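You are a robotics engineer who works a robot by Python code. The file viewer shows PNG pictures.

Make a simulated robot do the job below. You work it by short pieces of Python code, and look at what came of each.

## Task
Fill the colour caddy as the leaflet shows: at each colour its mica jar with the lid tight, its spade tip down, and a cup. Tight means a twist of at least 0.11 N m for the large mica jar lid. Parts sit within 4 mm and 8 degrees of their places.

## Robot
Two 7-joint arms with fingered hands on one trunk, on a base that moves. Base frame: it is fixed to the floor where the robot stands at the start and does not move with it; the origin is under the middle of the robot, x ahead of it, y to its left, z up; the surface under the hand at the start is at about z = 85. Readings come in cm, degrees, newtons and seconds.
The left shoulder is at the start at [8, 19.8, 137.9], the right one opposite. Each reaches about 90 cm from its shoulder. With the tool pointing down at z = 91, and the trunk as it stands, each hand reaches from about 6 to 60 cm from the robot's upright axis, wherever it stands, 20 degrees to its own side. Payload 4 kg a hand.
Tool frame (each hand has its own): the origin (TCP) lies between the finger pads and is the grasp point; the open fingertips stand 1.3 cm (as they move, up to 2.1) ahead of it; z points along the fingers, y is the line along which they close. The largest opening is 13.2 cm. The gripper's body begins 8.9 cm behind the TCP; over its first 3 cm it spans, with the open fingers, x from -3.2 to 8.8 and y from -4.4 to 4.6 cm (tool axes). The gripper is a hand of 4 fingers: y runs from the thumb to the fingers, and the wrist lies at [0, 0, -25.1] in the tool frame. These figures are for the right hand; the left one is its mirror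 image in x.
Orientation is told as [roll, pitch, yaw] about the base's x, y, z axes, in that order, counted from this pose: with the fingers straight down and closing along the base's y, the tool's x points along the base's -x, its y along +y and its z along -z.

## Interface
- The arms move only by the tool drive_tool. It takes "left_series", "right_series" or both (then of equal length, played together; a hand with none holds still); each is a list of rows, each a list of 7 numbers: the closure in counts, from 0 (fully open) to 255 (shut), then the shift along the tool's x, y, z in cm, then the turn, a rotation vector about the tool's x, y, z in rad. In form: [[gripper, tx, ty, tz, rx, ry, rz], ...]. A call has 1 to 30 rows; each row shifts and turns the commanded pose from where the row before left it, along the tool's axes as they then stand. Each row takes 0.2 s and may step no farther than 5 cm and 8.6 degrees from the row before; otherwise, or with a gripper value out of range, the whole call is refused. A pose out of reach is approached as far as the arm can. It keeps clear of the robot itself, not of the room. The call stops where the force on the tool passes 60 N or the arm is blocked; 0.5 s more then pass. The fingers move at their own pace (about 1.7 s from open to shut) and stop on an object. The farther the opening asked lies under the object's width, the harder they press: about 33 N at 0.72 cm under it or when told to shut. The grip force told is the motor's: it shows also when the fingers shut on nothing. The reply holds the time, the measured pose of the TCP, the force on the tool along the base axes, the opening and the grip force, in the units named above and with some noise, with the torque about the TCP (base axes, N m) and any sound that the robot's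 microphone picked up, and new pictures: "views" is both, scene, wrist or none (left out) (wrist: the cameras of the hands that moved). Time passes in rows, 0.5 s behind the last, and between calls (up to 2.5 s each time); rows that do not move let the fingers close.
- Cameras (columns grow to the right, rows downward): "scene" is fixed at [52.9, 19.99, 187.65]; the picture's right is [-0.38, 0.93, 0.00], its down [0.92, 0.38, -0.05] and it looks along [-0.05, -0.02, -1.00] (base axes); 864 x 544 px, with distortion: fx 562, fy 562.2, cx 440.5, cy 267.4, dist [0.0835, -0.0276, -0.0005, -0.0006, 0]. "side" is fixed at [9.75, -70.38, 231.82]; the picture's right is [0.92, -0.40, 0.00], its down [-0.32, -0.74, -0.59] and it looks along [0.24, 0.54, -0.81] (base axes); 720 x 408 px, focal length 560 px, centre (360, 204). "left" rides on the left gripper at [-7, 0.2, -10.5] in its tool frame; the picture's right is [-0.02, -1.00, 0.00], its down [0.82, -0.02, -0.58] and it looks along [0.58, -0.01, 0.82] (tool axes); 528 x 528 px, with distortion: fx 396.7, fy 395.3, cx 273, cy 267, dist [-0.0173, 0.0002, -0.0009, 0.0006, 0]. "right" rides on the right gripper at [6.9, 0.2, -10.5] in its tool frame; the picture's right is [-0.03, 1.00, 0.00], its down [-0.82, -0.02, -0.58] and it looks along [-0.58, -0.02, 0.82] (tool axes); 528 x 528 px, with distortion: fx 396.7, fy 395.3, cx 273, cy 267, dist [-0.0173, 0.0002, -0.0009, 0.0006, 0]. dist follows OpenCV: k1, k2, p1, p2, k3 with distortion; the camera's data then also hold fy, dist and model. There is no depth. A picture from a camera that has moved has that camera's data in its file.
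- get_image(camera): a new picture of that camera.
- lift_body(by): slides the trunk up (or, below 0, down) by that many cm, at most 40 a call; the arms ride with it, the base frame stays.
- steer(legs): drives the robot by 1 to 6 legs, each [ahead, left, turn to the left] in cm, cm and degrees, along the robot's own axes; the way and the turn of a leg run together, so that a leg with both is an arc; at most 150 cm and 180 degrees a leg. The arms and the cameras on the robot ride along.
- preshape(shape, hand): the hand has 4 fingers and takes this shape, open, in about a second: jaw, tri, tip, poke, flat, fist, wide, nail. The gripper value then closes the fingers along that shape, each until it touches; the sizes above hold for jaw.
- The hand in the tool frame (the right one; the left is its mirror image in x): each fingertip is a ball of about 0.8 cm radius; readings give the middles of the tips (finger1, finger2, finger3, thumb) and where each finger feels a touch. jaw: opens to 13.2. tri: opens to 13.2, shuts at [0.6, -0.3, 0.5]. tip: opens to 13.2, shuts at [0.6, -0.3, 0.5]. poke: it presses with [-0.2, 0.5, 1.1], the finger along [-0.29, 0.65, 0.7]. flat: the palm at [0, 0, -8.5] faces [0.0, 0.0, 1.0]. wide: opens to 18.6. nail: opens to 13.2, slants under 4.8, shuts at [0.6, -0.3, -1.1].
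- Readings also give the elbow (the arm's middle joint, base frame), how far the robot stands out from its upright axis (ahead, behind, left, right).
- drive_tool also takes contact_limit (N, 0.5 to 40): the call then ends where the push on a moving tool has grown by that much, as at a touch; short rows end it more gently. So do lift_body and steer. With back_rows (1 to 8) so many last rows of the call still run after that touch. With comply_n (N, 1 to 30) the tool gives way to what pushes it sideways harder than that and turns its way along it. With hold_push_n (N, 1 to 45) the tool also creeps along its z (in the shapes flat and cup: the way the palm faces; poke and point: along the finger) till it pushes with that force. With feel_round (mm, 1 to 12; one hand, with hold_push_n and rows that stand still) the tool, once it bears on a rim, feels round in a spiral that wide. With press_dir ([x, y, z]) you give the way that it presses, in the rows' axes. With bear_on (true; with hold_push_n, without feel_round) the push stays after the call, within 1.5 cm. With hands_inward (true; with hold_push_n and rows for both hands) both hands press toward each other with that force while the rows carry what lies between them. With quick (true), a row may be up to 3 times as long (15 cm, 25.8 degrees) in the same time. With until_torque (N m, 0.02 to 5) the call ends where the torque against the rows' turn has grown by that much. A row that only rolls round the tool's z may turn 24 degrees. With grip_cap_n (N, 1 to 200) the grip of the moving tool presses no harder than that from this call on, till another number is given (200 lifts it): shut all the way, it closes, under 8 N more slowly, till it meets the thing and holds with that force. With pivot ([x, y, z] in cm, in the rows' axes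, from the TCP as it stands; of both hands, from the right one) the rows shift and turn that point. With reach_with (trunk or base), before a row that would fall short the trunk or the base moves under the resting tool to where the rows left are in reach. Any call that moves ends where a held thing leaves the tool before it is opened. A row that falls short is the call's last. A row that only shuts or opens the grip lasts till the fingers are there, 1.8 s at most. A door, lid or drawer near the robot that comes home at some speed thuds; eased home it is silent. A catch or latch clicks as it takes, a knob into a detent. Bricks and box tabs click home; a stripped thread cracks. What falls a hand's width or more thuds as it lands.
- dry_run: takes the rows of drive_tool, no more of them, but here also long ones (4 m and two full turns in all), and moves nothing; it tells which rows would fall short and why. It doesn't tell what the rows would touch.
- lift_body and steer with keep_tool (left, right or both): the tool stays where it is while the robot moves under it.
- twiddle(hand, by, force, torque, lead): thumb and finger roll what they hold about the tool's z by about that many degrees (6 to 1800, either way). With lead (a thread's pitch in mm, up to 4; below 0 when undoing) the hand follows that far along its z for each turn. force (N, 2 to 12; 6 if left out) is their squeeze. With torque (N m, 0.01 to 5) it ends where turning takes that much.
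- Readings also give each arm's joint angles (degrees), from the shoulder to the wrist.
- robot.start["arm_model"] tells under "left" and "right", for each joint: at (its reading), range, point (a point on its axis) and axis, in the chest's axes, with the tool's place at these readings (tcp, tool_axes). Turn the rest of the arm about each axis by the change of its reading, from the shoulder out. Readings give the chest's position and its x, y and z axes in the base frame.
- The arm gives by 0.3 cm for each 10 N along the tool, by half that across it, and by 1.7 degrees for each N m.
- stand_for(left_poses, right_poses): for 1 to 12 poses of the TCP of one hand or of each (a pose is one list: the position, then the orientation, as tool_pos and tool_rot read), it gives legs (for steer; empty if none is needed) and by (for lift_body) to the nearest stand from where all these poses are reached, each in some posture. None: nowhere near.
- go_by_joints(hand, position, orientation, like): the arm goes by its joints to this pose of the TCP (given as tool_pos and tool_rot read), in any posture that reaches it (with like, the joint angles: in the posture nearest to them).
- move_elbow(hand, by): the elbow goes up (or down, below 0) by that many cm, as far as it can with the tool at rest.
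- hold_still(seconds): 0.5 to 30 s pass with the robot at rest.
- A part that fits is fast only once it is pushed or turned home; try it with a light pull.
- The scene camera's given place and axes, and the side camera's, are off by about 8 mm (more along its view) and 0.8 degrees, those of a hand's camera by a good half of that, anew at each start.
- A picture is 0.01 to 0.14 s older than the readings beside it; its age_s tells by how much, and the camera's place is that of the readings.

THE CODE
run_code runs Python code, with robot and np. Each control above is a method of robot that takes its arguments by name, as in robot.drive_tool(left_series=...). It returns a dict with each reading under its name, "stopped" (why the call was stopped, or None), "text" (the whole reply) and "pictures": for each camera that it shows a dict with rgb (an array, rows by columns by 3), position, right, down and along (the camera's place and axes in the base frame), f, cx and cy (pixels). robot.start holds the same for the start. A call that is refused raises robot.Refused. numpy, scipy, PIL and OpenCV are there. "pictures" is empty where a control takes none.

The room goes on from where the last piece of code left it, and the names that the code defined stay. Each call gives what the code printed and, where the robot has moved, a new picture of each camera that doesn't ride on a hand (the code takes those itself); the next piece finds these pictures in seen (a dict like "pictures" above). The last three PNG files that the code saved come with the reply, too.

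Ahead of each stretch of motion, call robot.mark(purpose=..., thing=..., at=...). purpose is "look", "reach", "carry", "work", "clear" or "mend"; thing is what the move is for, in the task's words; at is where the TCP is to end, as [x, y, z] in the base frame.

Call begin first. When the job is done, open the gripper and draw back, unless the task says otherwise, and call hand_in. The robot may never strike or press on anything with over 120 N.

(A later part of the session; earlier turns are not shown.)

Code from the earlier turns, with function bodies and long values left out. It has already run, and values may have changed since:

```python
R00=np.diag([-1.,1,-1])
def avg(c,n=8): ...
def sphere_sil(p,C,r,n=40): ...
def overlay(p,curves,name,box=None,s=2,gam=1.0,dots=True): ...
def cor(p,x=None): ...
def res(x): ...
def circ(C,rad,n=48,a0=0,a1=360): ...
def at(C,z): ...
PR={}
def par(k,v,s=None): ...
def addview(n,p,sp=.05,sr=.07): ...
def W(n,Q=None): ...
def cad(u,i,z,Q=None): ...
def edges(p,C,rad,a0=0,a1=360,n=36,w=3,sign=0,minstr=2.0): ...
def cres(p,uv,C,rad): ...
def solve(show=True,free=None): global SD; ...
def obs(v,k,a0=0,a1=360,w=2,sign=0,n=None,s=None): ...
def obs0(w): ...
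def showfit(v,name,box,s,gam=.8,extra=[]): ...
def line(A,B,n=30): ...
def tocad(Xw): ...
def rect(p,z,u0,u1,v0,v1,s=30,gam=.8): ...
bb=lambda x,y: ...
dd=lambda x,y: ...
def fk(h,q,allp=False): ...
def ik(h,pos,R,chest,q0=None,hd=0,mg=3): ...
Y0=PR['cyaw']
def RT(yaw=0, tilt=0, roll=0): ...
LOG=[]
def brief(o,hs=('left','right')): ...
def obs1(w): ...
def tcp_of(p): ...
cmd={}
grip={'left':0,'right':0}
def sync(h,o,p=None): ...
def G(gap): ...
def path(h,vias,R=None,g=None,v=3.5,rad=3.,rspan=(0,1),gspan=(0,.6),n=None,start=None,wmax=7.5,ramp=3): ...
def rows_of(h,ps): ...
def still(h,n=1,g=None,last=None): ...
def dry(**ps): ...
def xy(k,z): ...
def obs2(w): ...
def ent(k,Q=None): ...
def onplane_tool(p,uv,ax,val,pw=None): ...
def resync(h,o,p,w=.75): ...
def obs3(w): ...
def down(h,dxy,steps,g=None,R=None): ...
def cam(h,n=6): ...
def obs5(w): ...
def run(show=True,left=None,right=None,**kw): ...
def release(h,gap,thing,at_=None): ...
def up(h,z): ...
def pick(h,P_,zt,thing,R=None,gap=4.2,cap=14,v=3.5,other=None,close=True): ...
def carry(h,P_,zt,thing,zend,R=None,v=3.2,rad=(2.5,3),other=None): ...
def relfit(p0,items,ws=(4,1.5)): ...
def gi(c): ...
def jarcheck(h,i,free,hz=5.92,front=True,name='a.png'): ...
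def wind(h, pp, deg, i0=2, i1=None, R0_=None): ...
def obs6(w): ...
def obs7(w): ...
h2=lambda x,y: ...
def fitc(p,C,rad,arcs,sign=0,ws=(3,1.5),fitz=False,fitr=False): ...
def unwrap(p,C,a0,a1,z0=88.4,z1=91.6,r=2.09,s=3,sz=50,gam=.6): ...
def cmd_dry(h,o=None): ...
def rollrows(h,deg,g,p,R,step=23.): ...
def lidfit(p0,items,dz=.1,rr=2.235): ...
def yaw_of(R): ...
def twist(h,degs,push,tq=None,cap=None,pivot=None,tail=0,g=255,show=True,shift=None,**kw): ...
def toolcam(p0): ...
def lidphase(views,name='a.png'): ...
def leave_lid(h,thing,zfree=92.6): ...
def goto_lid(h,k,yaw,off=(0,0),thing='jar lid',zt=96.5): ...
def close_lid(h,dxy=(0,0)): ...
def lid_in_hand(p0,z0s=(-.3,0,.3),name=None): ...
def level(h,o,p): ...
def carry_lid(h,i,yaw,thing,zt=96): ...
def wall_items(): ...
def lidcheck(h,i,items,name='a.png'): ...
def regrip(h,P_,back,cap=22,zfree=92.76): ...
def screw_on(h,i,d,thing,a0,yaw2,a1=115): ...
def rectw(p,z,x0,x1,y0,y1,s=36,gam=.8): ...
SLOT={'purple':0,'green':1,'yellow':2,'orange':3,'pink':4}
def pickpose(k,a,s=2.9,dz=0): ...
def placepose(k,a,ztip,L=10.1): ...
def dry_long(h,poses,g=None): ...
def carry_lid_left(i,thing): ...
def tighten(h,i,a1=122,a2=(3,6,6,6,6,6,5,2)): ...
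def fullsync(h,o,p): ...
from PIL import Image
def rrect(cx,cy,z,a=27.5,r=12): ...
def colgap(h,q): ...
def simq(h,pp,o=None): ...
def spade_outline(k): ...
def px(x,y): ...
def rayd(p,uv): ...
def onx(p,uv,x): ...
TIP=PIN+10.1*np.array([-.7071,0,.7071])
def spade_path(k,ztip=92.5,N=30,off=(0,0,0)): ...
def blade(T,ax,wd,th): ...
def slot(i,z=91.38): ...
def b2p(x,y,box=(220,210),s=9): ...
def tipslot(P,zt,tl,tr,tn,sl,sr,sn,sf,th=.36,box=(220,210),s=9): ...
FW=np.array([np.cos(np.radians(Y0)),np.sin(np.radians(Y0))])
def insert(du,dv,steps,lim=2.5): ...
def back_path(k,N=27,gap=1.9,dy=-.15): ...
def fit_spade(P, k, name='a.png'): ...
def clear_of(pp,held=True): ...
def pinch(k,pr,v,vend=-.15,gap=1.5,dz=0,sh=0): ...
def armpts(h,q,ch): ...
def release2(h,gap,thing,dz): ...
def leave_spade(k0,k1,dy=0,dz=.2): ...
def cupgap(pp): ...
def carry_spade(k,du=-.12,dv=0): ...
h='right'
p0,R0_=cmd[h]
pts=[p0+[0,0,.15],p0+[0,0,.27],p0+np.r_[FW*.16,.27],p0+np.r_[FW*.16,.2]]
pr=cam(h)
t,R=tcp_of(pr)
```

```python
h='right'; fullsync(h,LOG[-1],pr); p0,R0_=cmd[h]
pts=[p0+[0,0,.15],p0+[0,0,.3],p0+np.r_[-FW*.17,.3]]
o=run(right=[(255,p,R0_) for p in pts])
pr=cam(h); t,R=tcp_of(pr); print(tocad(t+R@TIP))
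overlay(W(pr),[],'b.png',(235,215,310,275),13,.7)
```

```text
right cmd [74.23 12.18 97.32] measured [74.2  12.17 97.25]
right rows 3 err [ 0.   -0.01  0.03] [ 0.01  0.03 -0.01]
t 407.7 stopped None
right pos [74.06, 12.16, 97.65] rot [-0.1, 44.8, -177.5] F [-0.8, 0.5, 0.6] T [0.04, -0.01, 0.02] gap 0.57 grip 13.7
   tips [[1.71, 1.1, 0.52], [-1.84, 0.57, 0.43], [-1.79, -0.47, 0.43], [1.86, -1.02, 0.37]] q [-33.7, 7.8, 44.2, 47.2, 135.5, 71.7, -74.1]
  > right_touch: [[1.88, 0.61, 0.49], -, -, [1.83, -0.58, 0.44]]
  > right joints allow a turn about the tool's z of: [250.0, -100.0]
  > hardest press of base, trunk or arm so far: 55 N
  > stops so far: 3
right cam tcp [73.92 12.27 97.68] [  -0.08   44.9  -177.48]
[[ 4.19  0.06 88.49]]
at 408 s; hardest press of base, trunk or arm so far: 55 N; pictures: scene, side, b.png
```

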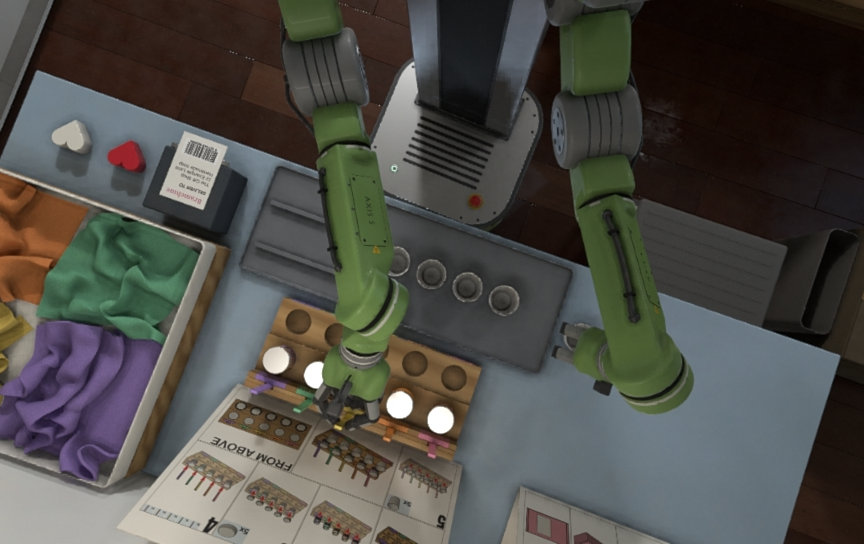

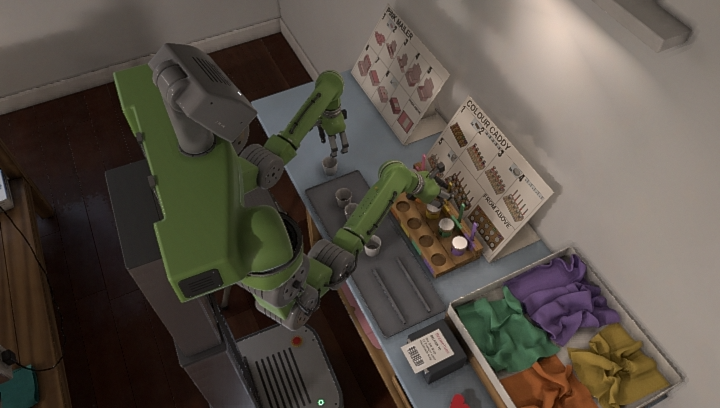

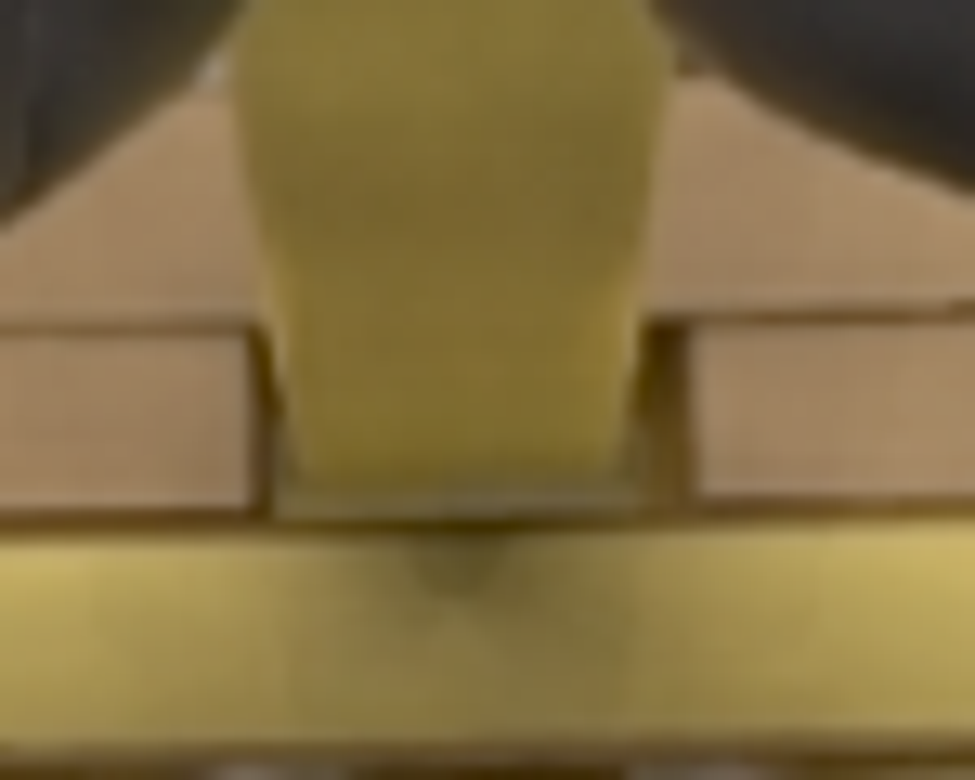

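```python
robot.mark(purpose='carry',thing='yellow spade',at=list(cmd['right'][0]-[0,0,2.4]))
o,pr=insert(0,-.04,[.15,.2,.25,.3,.35,.35,.3,.2,.15,.12,.12,.12,.12],3.5)
overlay(W(pr),[],'a.png',(170,130,380,340),4.5,.7)
```

```text
right rows 13 err [0.14 0.01 0.  ] [ 0.01 -0.03 -0.03]
t 409.1 stopped stopped in row 4 (right hand): the force on the tool changed by as much as was asked; the commanded pose now lies on the row's line, as far along as the tool got
right pos [74.2, 12.16, 97.42] rot [-0.1, 44.8, -177.5] F [0.1, -0.1, 1.3] T [-0.02, -0.01, -0.02] gap 0.56 grip 14.1
   tips [[1.71, 1.1, 0.52], [-1.84, 0.57, 0.43], [-1.79, -0.47, 0.43], [1.75, -1.14, 0.36]] q [-33.6, 8.0, 43.8, 47.0, 135.6, 71.3, -73.9]
  > right_touch: [[1.83, 0.63, 0.5], -, -, [1.78, -0.63, 0.46]]
  > right joints allow a turn about the tool's z of: [250.0, -100.0]
  > hardest press of base, trunk or arm so far: 55 N
  > stops so far: 3
  > stopped in row 4 (right hand): the force on the tool changed by as much as was asked; the commanded pose now lies on the row's line, as far along as the tool got
right cam tcp [74.2  12.12 97.35] [  -0.09   44.94 -177.52]
went down 0.2400000000000091 tip nominal [[ 4.48 -0.1  88.17]] [[ 4.48 -0.06 88.24]]
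at 409 s; hardest press of base, trunk or arm so far: 55 N; pictures: scene, side, a.png
```

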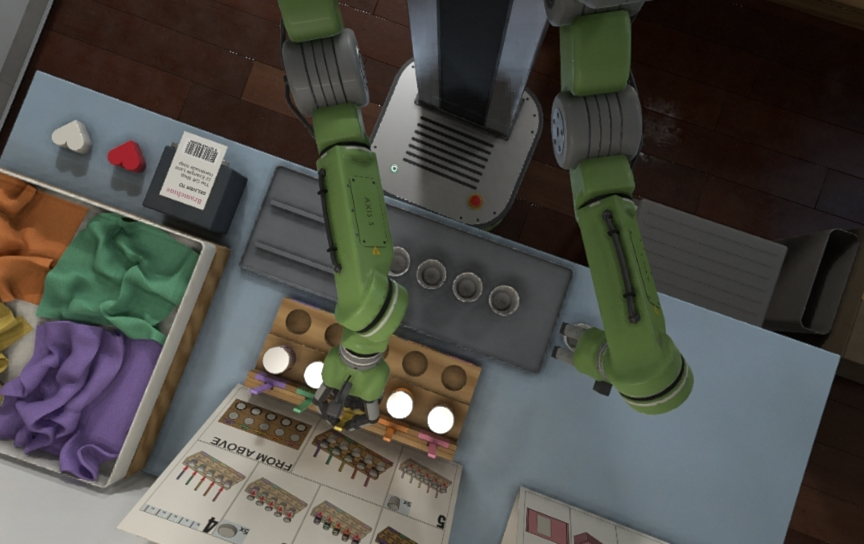

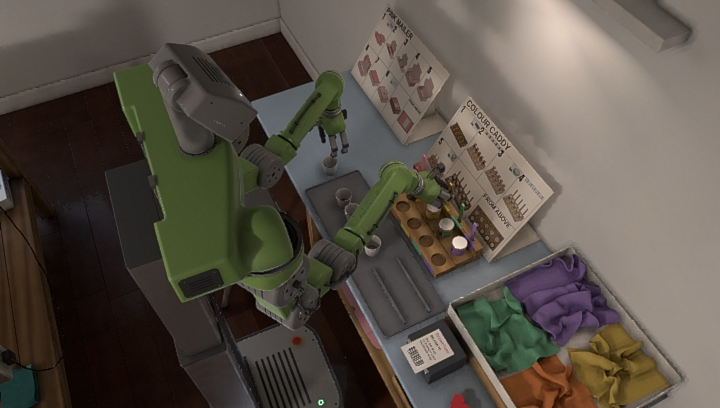

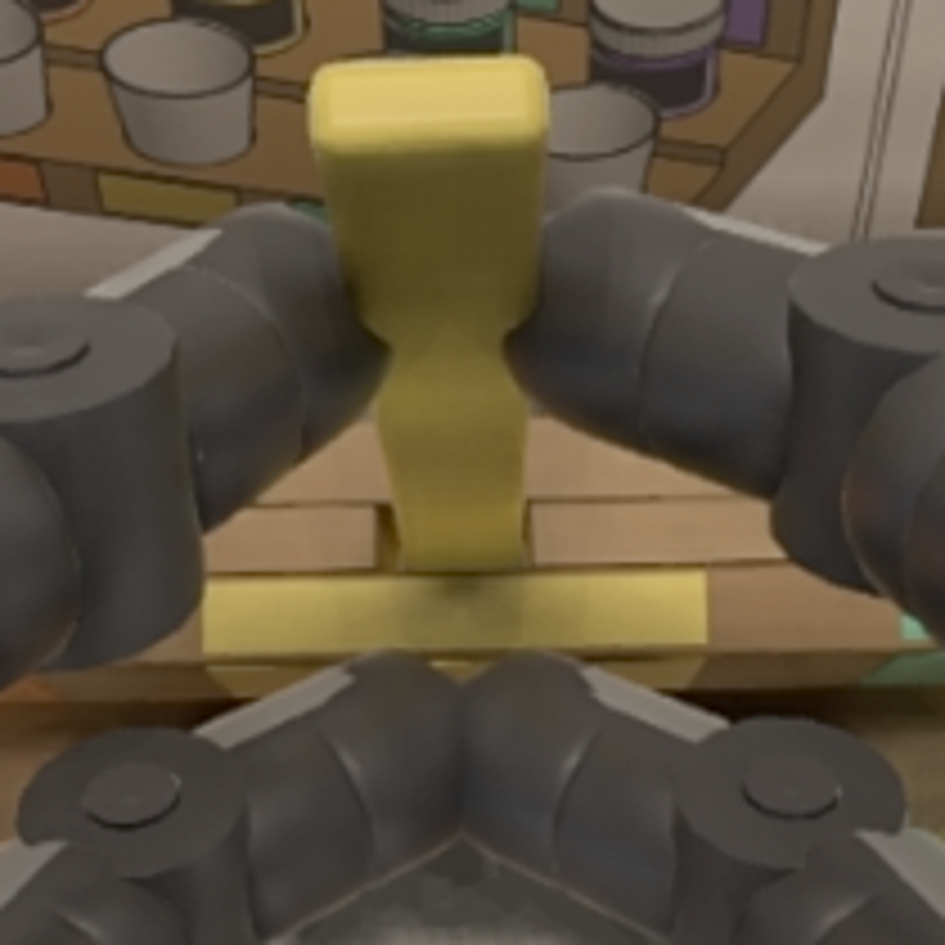

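```python
h='right'; fullsync(h,LOG[-1],pr); p0,R0_=cmd[h]; print({k:round(float(v),2) for k,v in PR.items() if k[0] in 'zd' })
robot.mark(purpose='mend',thing='yellow spade',at=list(p0+[0,0,-2.2]))
def wiggle(dus,push=2):
    h='right'; R0_=cmd[h][1]; rows=[[255]+[float(x) for x in R0_.T@np.r_[FW*d,0]]+[0,0,0] for d in dus]
    o=robot.drive_tool(right_series=rows,hold_push_n=push,press_dir=[float(x) for x in R0_.T@np.array([0,0,-1.])],views='none'); LOG.append(o); brief(o,[h])
    pr=cam(h); fullsync(h,o,pr); overlay(W(pr),[],'a.png',(170,130,380,340),4.5,.7); t,R=tcp_of(pr); print(tocad(t+R@TIP)); return pr
pr=wiggle([.06,.08,.08,.08,0,0])
```

```text
right cmd [74.05 12.13 97.41] measured [74.2  12.14 97.38]
{'df': -6.6, 'ds': 4.53, 'zf': 87.83, 'zb': 88.64, 'zs': 91.65, 'zff': 86.07, 'zt': 85.65, 'zl': 86.53, 'zj': 91.65, 'zc': 90.46, 'dtray': 0.36, 'zsh': 90.47, 'zbf': 86.49, 'dcS': 0.06, 'dlS': 0.01, 'dbS': -0.02}
t 410.4 stopped None
right pos [74.38, 12.06, 97.19] rot [-0.2, 44.9, -177.5] F [-0.1, -0.2, -0.7] T [0.02, 0.05, 0.02] gap 0.56 grip 14.1
   tips [[1.71, 1.1, 0.52], [-1.84, 0.57, 0.43], [-1.79, -0.47, 0.43], [1.75, -1.14, 0.36]] q [-33.4, 8.7, 43.4, 46.5, 135.8, 70.9, -73.7]
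  > left_mean force: [-0.41, -0.4, 0.19]
  > right_mean force: [0.15, -0.18, -0.26]
  > right_touch: [[1.81, 0.58, 0.61], -, -, [1.73, -0.6, 0.41]]
  > right joints allow a turn about the tool's z of: [250.0, -100.0]
  > hardest press of base, trunk or arm so far: 55 N
  > stops so far: 3
right cam tcp [74.41 12.15 97.35] [  -0.2    44.72 -177.6 ]
right cmd [74.35 12.13 97.31] measured [74.39 12.1  97.27]
[[ 4.65 -0.07 88.16]]
at 410 s; hardest press of base, trunk or arm so far: 55 N; pictures: scene, side, a.png
```

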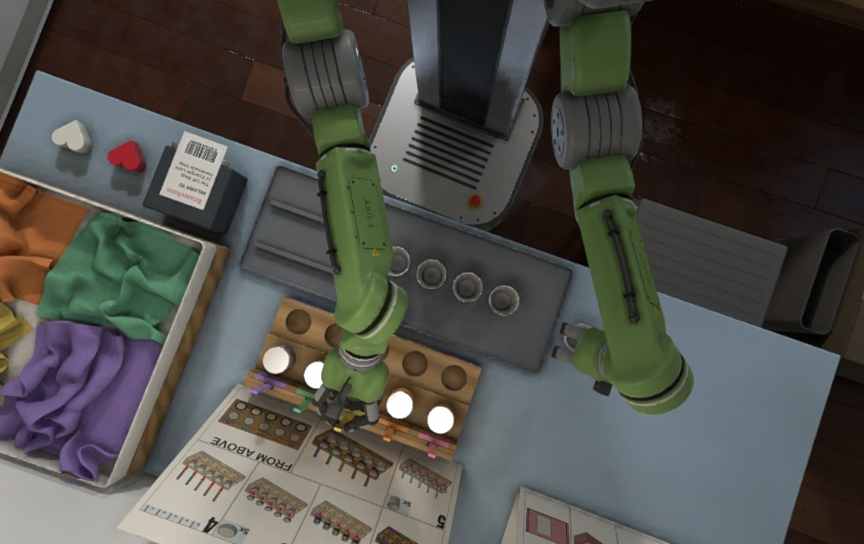

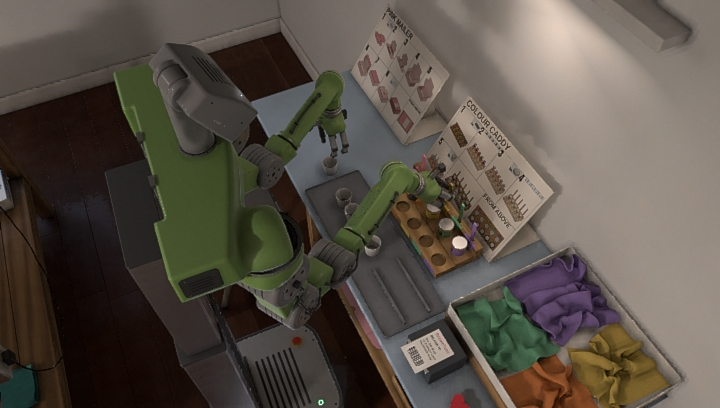

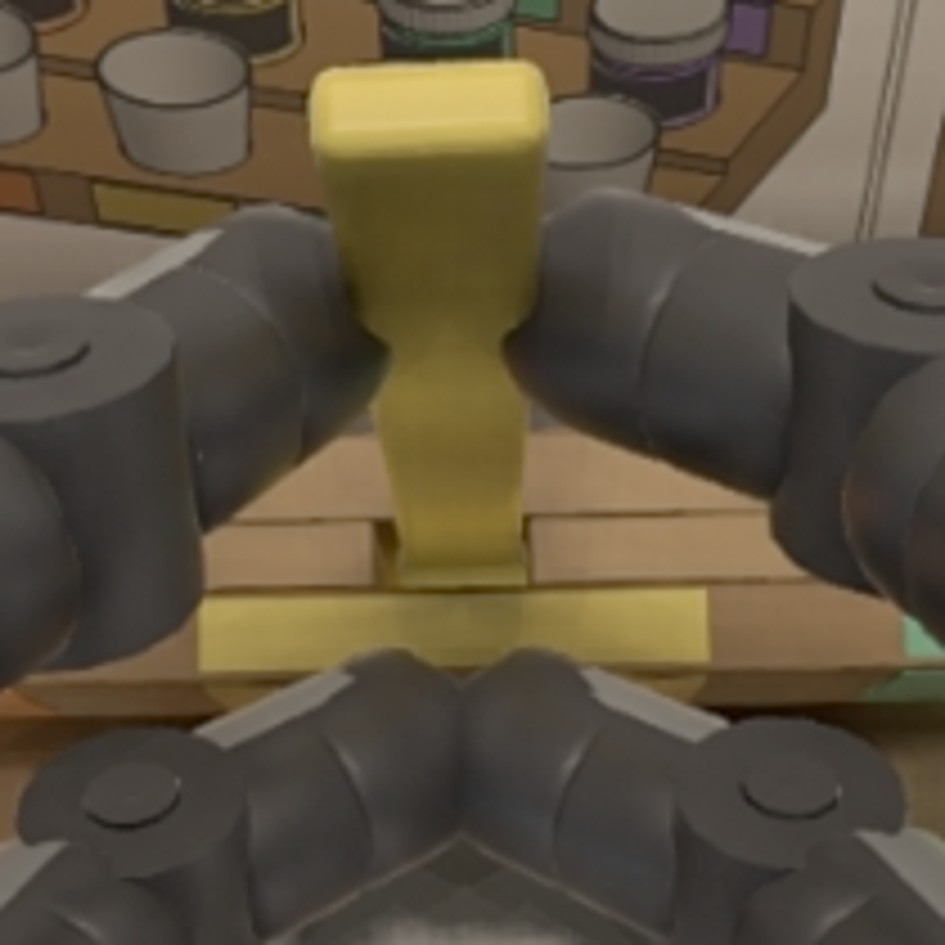

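```python
h='right'; p0,R0_=cmd[h]; pts=[p0]
for s,d in zip([.15,.2,.25,.3,.3,.25,.2,.15,.12,.12,.12,.12,.12],[0,-.03,-.05,-.05,-.04]+[0]*8): pts.append(pts[-1]+np.r_[FW*d,-s])
robot.mark(purpose='carry',thing='yellow spade',at=list(p0-[0,0,2.1]))
o=run(right=[(255,p,R0_) for p in pts[1:]],contact_limit=3.5)
pr=cam(h); t,R=tcp_of(pr); print(tocad(t+R@TIP))
overlay(W(pr),[],'a.png',(170,130,380,340),4.5,.7)
```

```text
right rows 13 err [ 0.08  0.04 -0.  ] [-0.02 -0.12 -0.01]
t 413.5 stopped stopped in row 13 (right hand): the force on the tool changed by as much as was asked; the commanded pose now lies on the row's line, as far along as the tool got
right pos [74.29, 12.16, 95.3] rot [-0.2, 45.0, -177.5] F [0.3, 0.4, 0.7] T [0.0, -0.04, 0.01] gap 0.57 grip 13.9
   tips [[1.71, 1.1, 0.52], [-1.84, 0.57, 0.43], [-1.79, -0.47, 0.43], [1.75, -1.14, 0.36]] q [-33.4, 9.2, 41.0, 45.7, 136.1, 67.9, -71.4]
  > right_touch: [[1.86, 0.63, 0.51], -, -, [1.84, -0.63, 0.5]]
  > right joints allow a turn about the tool's z of: [250.0, -110.0]
  > hardest press of base, trunk or arm so far: 55 N
  > stops so far: 3
  > stopped in row 13 (right hand): the force on the tool changed by as much as was asked; the commanded pose now lies on the row's line, as far along as the tool got
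right cam tcp [74.23 12.15 95.32] [  -0.13   44.85 -177.56]
[[ 4.49 -0.07 86.13]]
at 413 s; hardest press of base, trunk or arm so far: 55 N; pictures: scene, side, a.png
```

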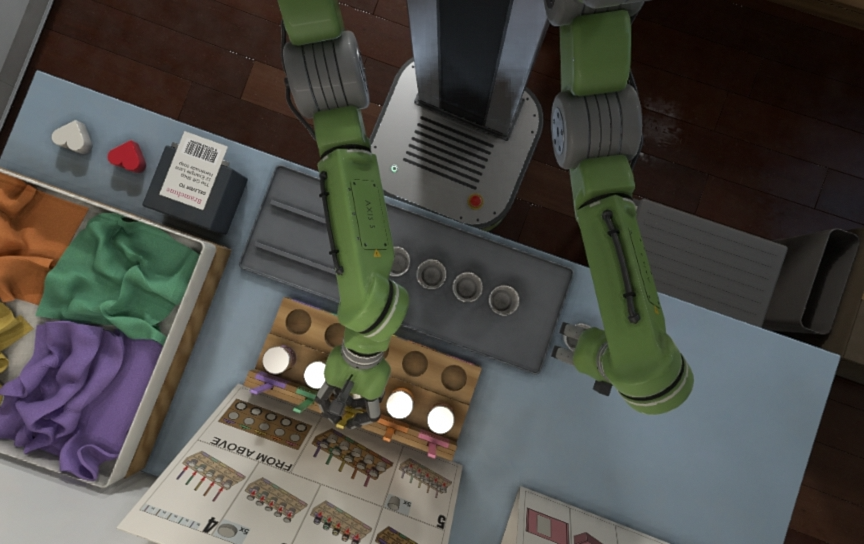

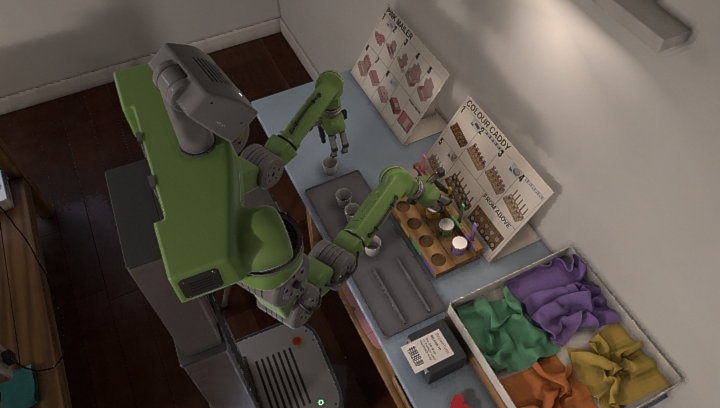

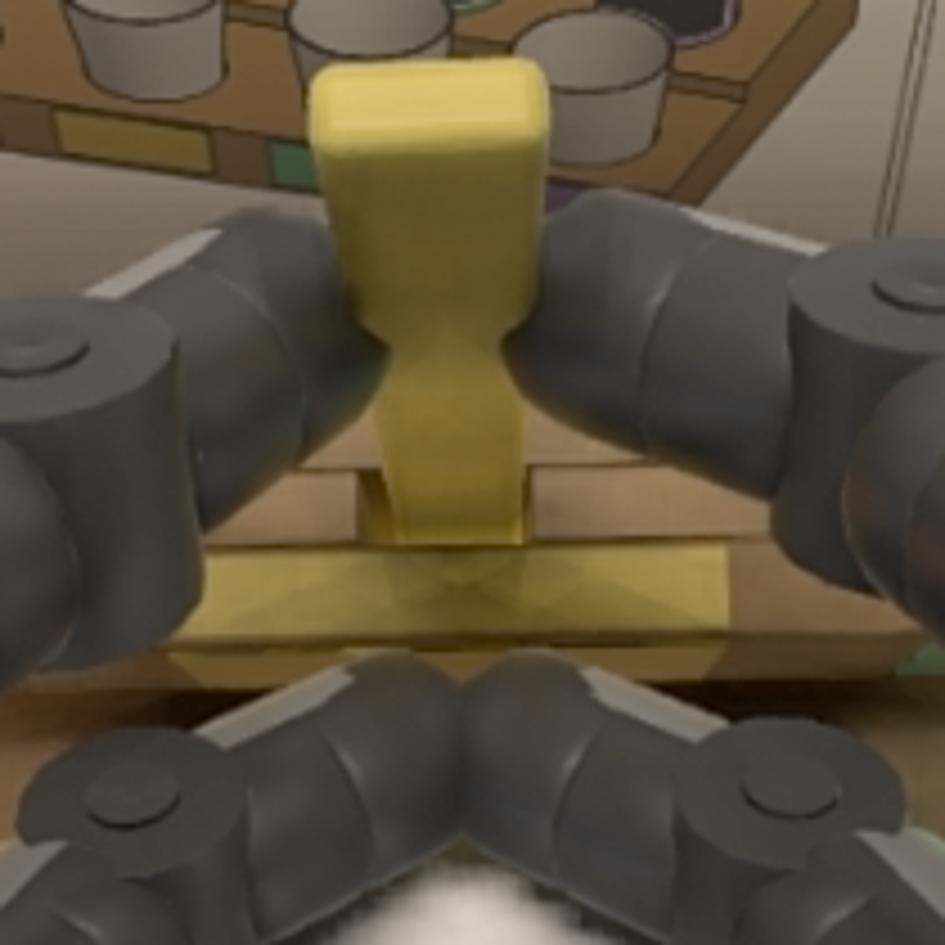

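```python
STAND=list(SLOT)
ps=W(avg('scene',8)); CUP={}
for k in ['c0','c1','c2','c3','c4']: CUP[k]=np.array(ent(k)[0]); print(k,ent(k))
for k in ['c1','c2','c3']:
    C,_,uv,e=fitc(ps,ent(k)[0],ent(k)[1],[(0,360)],0,ws=(2,1.2)); print(k,C-ent(k)[0],round(e,2))
pl0=cam('left'); pl=W(pl0)
C,_,uv,e=fitc(pl,ent('c4')[0],ent('c4')[1],[(0,360)],0,ws=(5,2.5,1.5)); print('c4',C,round(e,2),len(uv))
overlay(pl,[circ(*ent('c4')),uv],'a.png',(100,0,450,330),3,.7)
h='right'; p0,R0_=cmd[h]; RC=RT(Y0+90)
Tc=np.r_[CUP['c0'][:2],92.4]
pp=path(h,[p0+np.r_[-FW*4.2,3.8],Tc+[4,.5,4.5],Tc],RC,G(5.4),v=2.6,rad=[2,3],rspan=(.13,.93),gspan=(.25,.7),ramp=4,start=(G(1.9),p0,R0_))
print(len(pp)); _=simq(h,pp); clear_of(pp[3:],False); print('cups',cupgap(pp))
print(robot.dry_run(right_series=rows_of(h,pp))['text'])
q=_[-1][0]; ch=np.array(LOG[-1]['chest position'])
for i in range(4):
    for nm,P_,R_ in (('c',np.r_[CUP[f'c{i}'][:2],89.9],RC),('up',np.r_[CUP[f'c{i}'][:2],94],RC),('fh',cad(-6.6,i,94),RT(Y0)),('f',cad(-6.6,i,90.4),RT(Y0))):
        q,e,el=ik('right',P_,R_,ch,q); print(i,nm,np.round(q),round(e,2),np.round(el),colgap('right',q))
```

```text
c0 (array([49.34,  9.2 , 90.46]), np.float64(2.5481889488985194))
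c1 (array([49.05, 15.8 , 90.46]), np.float64(2.5481889488985194))
c2 (array([48.75, 22.39, 90.46]), np.float64(2.5481889488985194))
c3 (array([48.46, 28.99, 90.46]), np.float64(2.5481889488985194))
c4 (array([49.5 , 43.41, 90.11]), np.float64(2.5481889488985194))
c1 [-0.   -0.01  0.  ] 0.29
c2 [-0.02 -0.01  0.  ] 0.28
c3 [-0.01 -0.    0.  ] 0.33
left cam tcp [51.03 43.46 97.51] [  -0.23    0.09 -177.57]
c4 [49.46 43.47 90.11] 0.16 65
20
right end q [-37. -10.  54.  62. 129. 135. -17.] max err 0.01 min column gap 10.4 q range [-41. -10.  41.  46. 119.  68. -73.] [-34.   9.  60.  62. 136. 137. -17.]
nearest to standing spades 3.4 lowest over jars 96.4
cups 1.4500000000000028
every row is in reach
right fingertips at the last pose, as now bent (base frame): [[48.3, 7.4, 91.9], [48.6, 11.0, 92.0], [49.7, 11.1, 92.0], [50.5, 7.5, 92.0]]
0 c [-37.  -9.  49.  63. 133. 130. -13.] 0.0 [ 25.  -9. 111.] 10.5
0 up [-37. -11.  57.  62. 127. 139. -19.] 0.0 [ 25.  -9. 113.] 10.5
0 fh [-15.  20.  30.  56. 131. 133.  53.] 0.0 [ 36. -10. 115.] 14.9
0 f [-15.  21.  24.  55. 136. 125.  58.] 0.0 [ 36. -10. 113.] 15.3
1 c [-44.   4.  39.  60. 134. 129.  -5.] 0.0 [ 27.  -5. 112.] 11.5
1 up [-44.   2.  46.  60. 127. 138. -12.] 0.0 [ 27.  -5. 113.] 11.5
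1 fh [-22.  27.  22.  55. 132. 131.  62.] 0.0 [ 37.  -7. 115.] 16.1
1 f [-22.  29.  16.  54. 137. 123.  67.] 0.0 [ 37.  -7. 114.] 16.4
2 c [-49.  18.  26.  56. 136. 125.   3.] 0.0 [ 29.  -1. 113.] 12.7
2 up [-49.  17.  33.  57. 130. 135.  -3.] 0.0 [ 29.  -1. 114.] 12.6
2 fh [-29.  37.  12.  51. 136. 126.  73.] 0.0 [ 38.  -3. 117.] 17.5
2 f [-29.  39.   7.  48. 141. 117.  78.] 0.0 [ 38.  -3. 116.] 17.9
3 c [-54.  35.  13.  47. 141. 116.  12.] 0.0 [ 30.   4. 116.] 14.3
3 up [-54.  33.  18.  49. 135. 126.   7.] 0.0 [ 30.   4. 117.] 14.1
3 fh [-36.  52.   1.  40. 142. 114.  85.] 0.0 [ 39.   1. 121.] 19.3
3 f [-36.  57.  -5.  33. 148. 103.  91.] 0.0 [ 40.   1. 122.] 19.9
at 413 s; hardest press of base, trunk or arm so far: 55 N; pictures: scene, side, a.png
```

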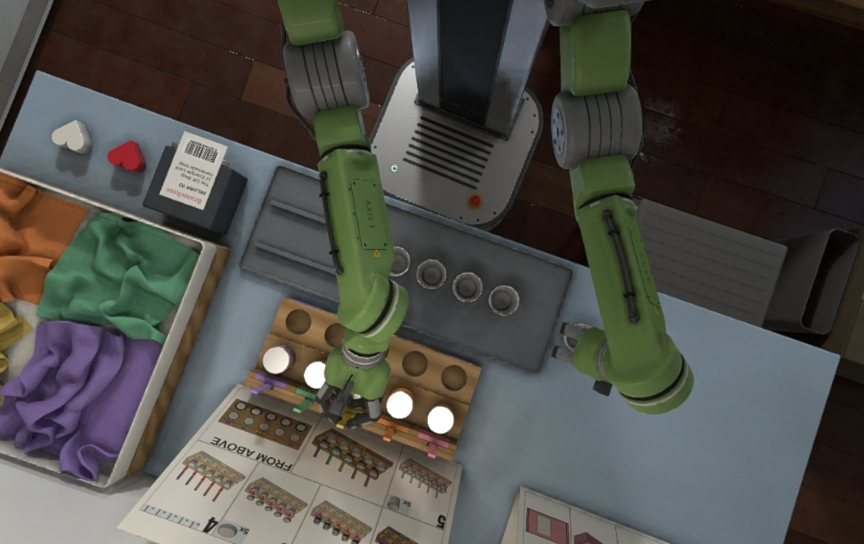

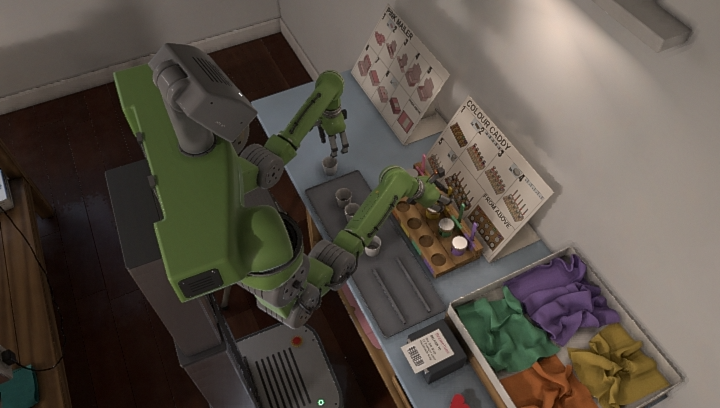

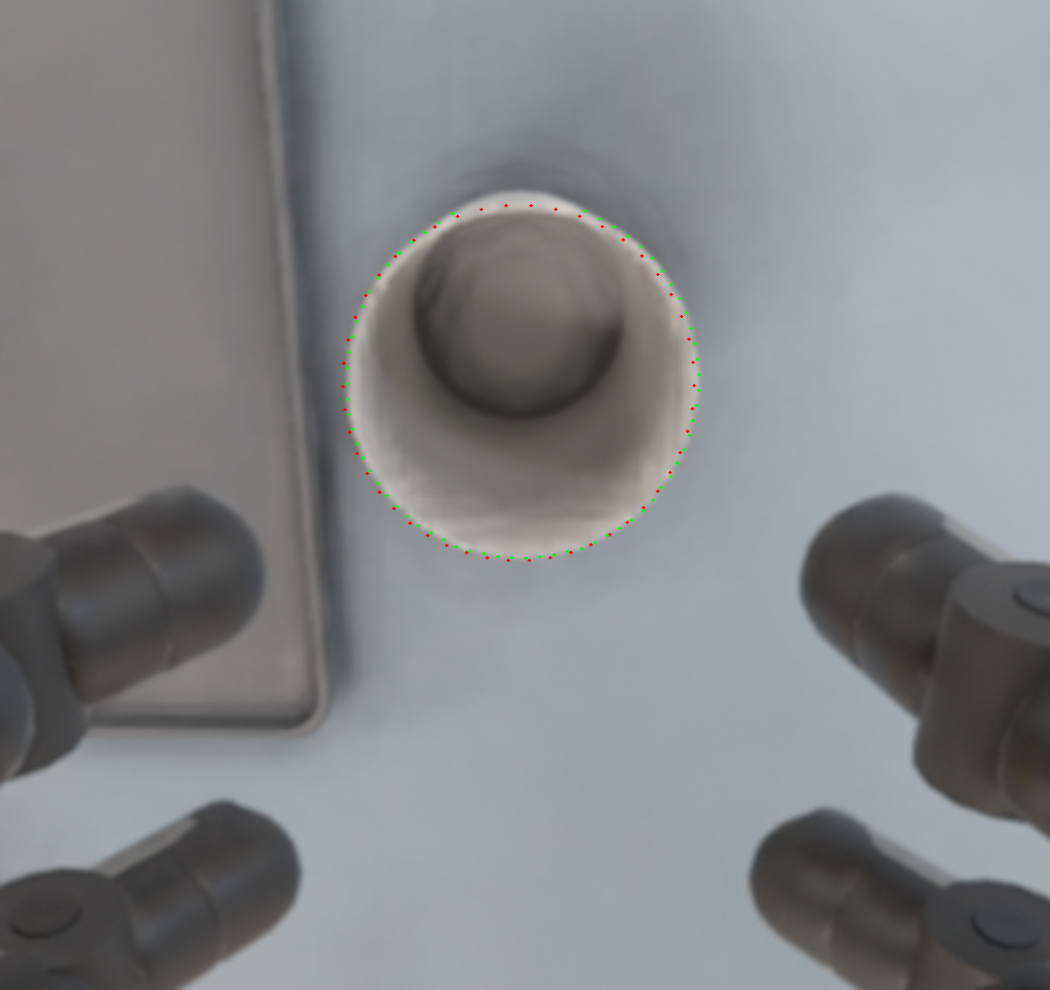

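```python
h='right'; o=release2(h,1.9,'yellow spade',.1); print(o['stopped'],o['right_fingertips'],o.get('right_touch'))
p0,R0_=cmd[h]
pp=path(h,[p0+np.r_[-FW*4.2,3.8],Tc+[4,.5,4.5],Tc],RC,G(5.2),v=2.6,rad=[2,3],rspan=(.13,.93),gspan=(.25,.7),ramp=4)
RL=RT(Y0+180); TL=np.array([49.48,43.44,89.5])
pl_=path('left',[TL+[0,0,4],TL],RL,n=11,rad=2,ramp=3); pl_=still('left',len(pp)-11)+pl_; _=simq('left',pl_)
txt=robot.dry_run(left_series=rows_of('left',pl_),right_series=rows_of(h,pp))['text']; print(txt)
if 'every row' in txt and min(x[2] for x in _)>3:
    robot.mark(purpose='reach',thing='cups',at=list(np.r_[CUP['c0'][:2],89.85]))
    o=run(left=pl_,right=pp); print(colgap('left',o['left_joint angles']))
def cup_seen(h,k,name=None):
    p0=cam(h); P=W(p0); t,R=tcp_of(p0); A=np.degrees(np.arctan2(*(P['position']-t)[[1,0]]))
    C,_,uv,e=fitc(P,ent(k)[0],ent(k)[1],[(A-25,A+25),(A+75,A+110),(A-110,A-75),(A+160,A+200)],0,ws=(6,3,1.5)); print(k,'from TCP',C-t,round(e,2),len(uv))
    return (C-t)[:2],overlay(P,[circ(C,2.55),uv],name,(110,60,440,360),2.2,.7)
d0,a=cup_seen('right','c0'); d4,b=cup_seen('left','c4'); Image.fromarray(np.hstack([a,b])).save('a.png')
```

```text
None [[1.79, 1.76, 0.47], [-1.8, 1.57, 0.51], [-1.81, -1.67, 0.47], [1.83, -1.77, 0.5]] None
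left end q [  30.  -19.   59.   61.   45. -127.  -73.] max err 0.01 min column gap 6.0 q range [  29.  -21.   59.   56.   45. -142.  -73.] [  30.  -19.   73.   61.   55. -127.  -61.]
every row is in reach
left fingertips at the last pose, as now bent (base frame): [[47.8, 40.1, 89.0], [51.4, 40.3, 89.0], [51.1, 47.0, 89.0], [47.5, 46.8, 89.0]]
right fingertips at the last pose, as now bent (base frame): [[47.7, 7.4, 91.9], [47.5, 11.0, 91.9], [50.9, 11.1, 91.9], [51.2, 7.5, 91.9]]
left rows 20 err [ 0.11  0.11 -0.01] [ 0.3  -0.09 -0.09]
right rows 20 err [ 0.05  0.04 -0.06] [-0.1  -0.    0.11]
t 419.3 stopped None
left pos [49.59, 43.55, 89.49] rot [-0.3, 0.1, -177.5] F [0.0, -0.8, 0.7] T [0.02, 0.01, 0.01] gap 5.19 grip 0.0
   tips [[-1.76, 3.44, 0.49], [1.77, 3.28, 0.43], [1.8, -3.39, 0.43], [-1.9, -3.35, 0.49]] q [30.2, -18.9, 59.7, 60.7, 44.6, -126.5, -73.1]
right pos [49.39, 9.24, 92.34] rot [0.0, 0.1, 92.7] F [0.8, 0.2, -0.4] T [-0.01, 0.0, 0.06] gap 5.12 grip 0.1
   tips [[1.77, 3.28, 0.45], [-1.81, 3.31, 0.57], [-1.82, -3.25, 0.57], [1.77, -3.39, 0.45]] q [-36.6, -10.0, 53.8, 63.0, 128.9, 135.8, -17.0]
  > left joints allow a turn about the tool's z of: [110.0, -250.0]
  > right joints allow a turn about the tool's z of: [200.0, -170.0]
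  > hardest press of base, trunk or arm so far: 55 N
  > stops so far: 3
6.5
right cam tcp [49.4   9.13 92.35] [-0.17  0.08 92.75]
c0 from TCP [-0.    0.12 -1.89] 0.19 33
left cam tcp [49.49 43.56 89.49] [  -0.2     0.06 -177.52]
c4 from TCP [ 0.06 -0.07  0.62] 0.31 24
at 419 s; hardest press of base, trunk or arm so far: 55 N; pictures: scene, side, a.png
```

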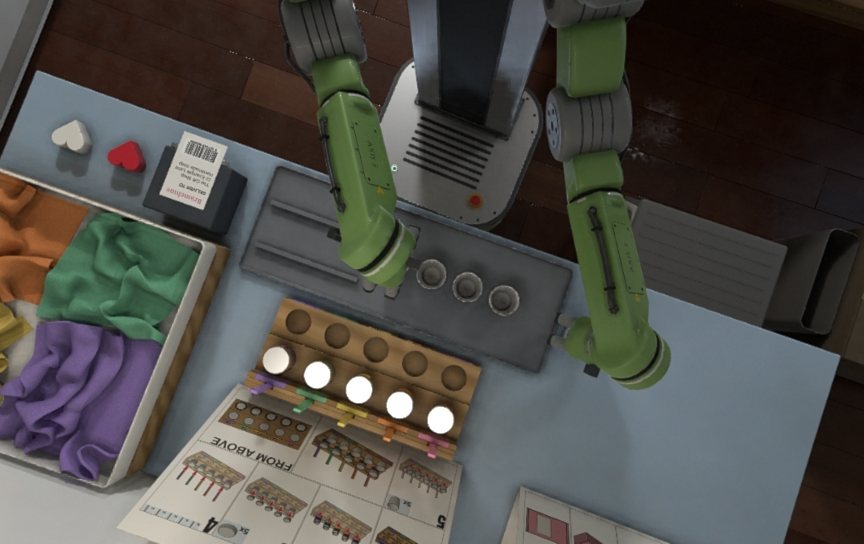

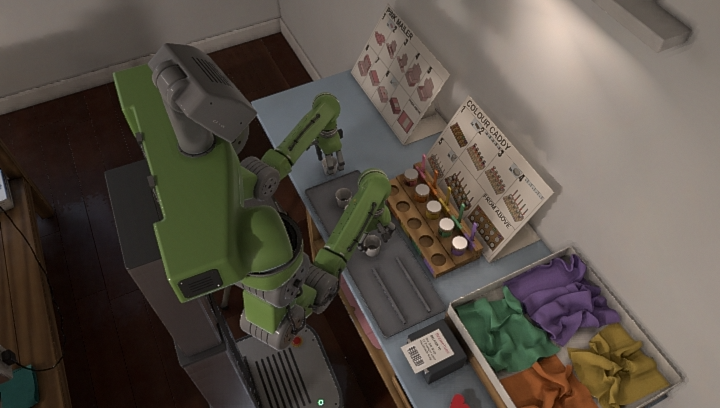

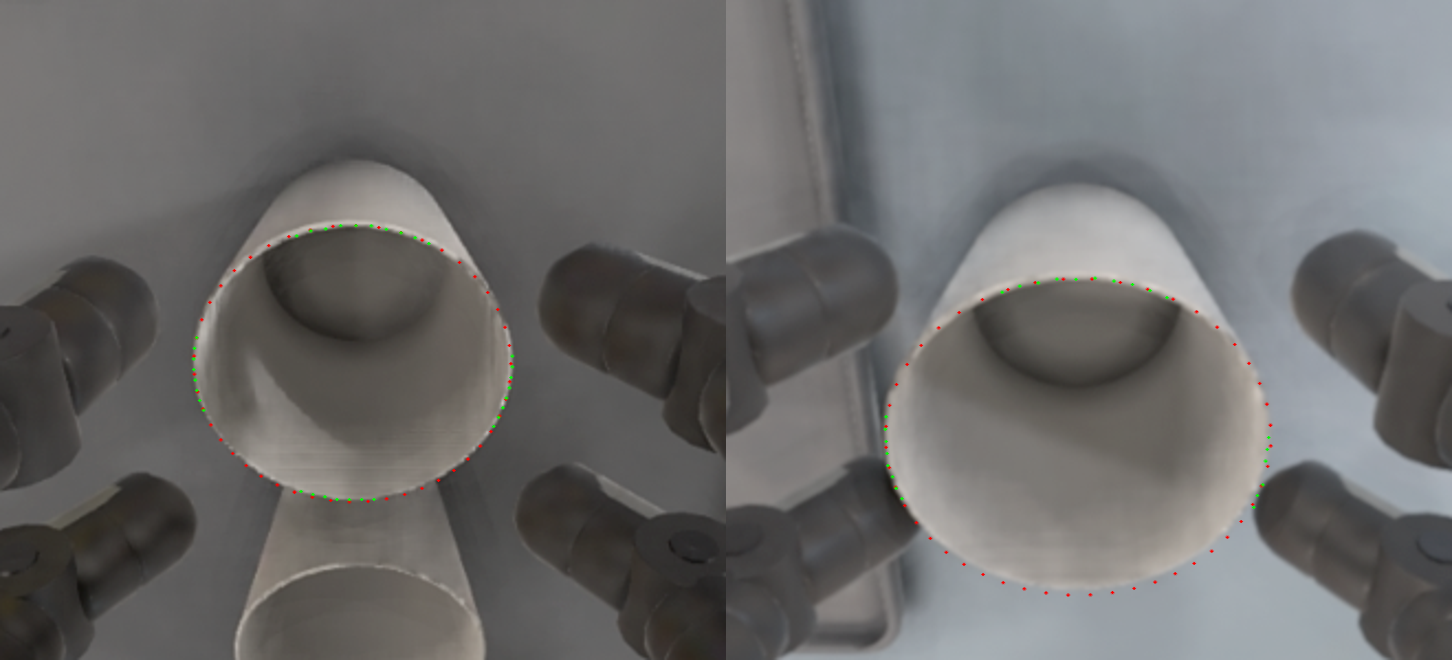

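```python
h='right'; Tg=np.r_[cmd[h][0][:2]+d0*.6,89.88]
pp=path(h,[Tg],RC,v=.9,ramp=2); pp+=still(h,1,last=pp[-1])+still(h,1,255,pp[-1])
pL=cmd['left'][0]+np.r_[d4*.7,0]; pl_=[(grip['left'],pL,RL)]*(len(pp)-1)+[(255,pL,RL)]
o=run(left=pl_,right=pp,grip_cap_n=5)
def cup_in_hand(h,p0=None,z0=.6):
    p0=cam(h) if p0 is None else p0; q=toolcam(p0); A=180 if q['position'][0]<0 else 0
    C,_,uv,e=fitc(q,[0,0,z0],2.55,[(A-22,A+22),(A+75,A+110),(A-110,A-75),(A+160,A+200)],0,ws=(6,3,1.5),fitz=True)
    Rz=tcp_of(p0)[1]@R00.T; print('rim from TCP',Rz@C,round(e,2),len(uv))
    return Rz@C,overlay(q,[circ(C,2.55),uv,circ(C-[0,0,4.9],2.0)],None,(110,60,440,360),2.2,.7)
_,a=cup_in_hand('right'); _,b=cup_in_hand('left'); Image.fromarray(np.hstack([a,b])).save('a.png')
```

```text
left rows 6 err [ 0.04  0.16 -0.01] [ 0.3  -0.09 -0.09]
right rows 6 err [ 0.08 -0.1   0.04] [-0.1  -0.    0.11]
t 421.8 stopped None
left pos [49.56, 43.55, 89.49] rot [-0.3, 0.1, -177.5] F [-0.2, -0.9, 0.2] T [-0.04, 0.04, -0.02] gap 3.19 grip 3.5
   tips [[-1.84, 2.4, 0.5], [1.77, 2.54, 0.55], [1.81, -2.27, 0.5], [-1.78, -2.28, 0.57]] q [30.1, -19.1, 59.9, 60.8, 44.6, -126.5, -72.9]
right pos [49.42, 9.18, 89.92] rot [0.0, 0.1, 92.7] F [-0.2, 0.1, 0.1] T [-0.01, 0.0, 0.02] gap 3.12 grip 3.8
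   tips [[1.76, 2.26, 0.55], [-1.77, 2.15, 0.51], [-1.82, -2.43, 0.46], [1.9, -2.42, 0.45]] q [-36.7, -8.6, 49.0, 63.4, 132.4, 130.6, -13.4]
  > left_mean force: [-0.09, -0.02, -0.1]
  > left_touch: [[-1.52, 1.92, 0.43], [1.54, 1.9, 0.48], [1.52, -1.86, 0.39], [-1.44, -1.68, 0.49]]
  > right_mean force: [0.29, 0.11, 0.03]
  > right_touch: [[1.41, 1.83, 0.38], [-1.42, 1.77, 0.46], [-1.44, -2.01, 0.39], [1.37, -1.94, 0.46]]
  > left joints allow a turn about the tool's z of: [110.0, -250.0]
  > right joints allow a turn about the tool's z of: [190.0, -170.0]
  > hardest press of base, trunk or arm so far: 55 N
  > stops so far: 3
right cam tcp [49.53  9.18 89.75] [-0.08  0.18 92.75]
rim from TCP [0.05 0.07 0.62] 0.19 30
left cam tcp [49.62 43.54 89.49] [  -0.27    0.13 -177.57]
rim from TCP [0.2  0.02 0.42] 0.35 32
at 422 s; hardest press of base, trunk or arm so far: 55 N; pictures: scene, side, a.png
```

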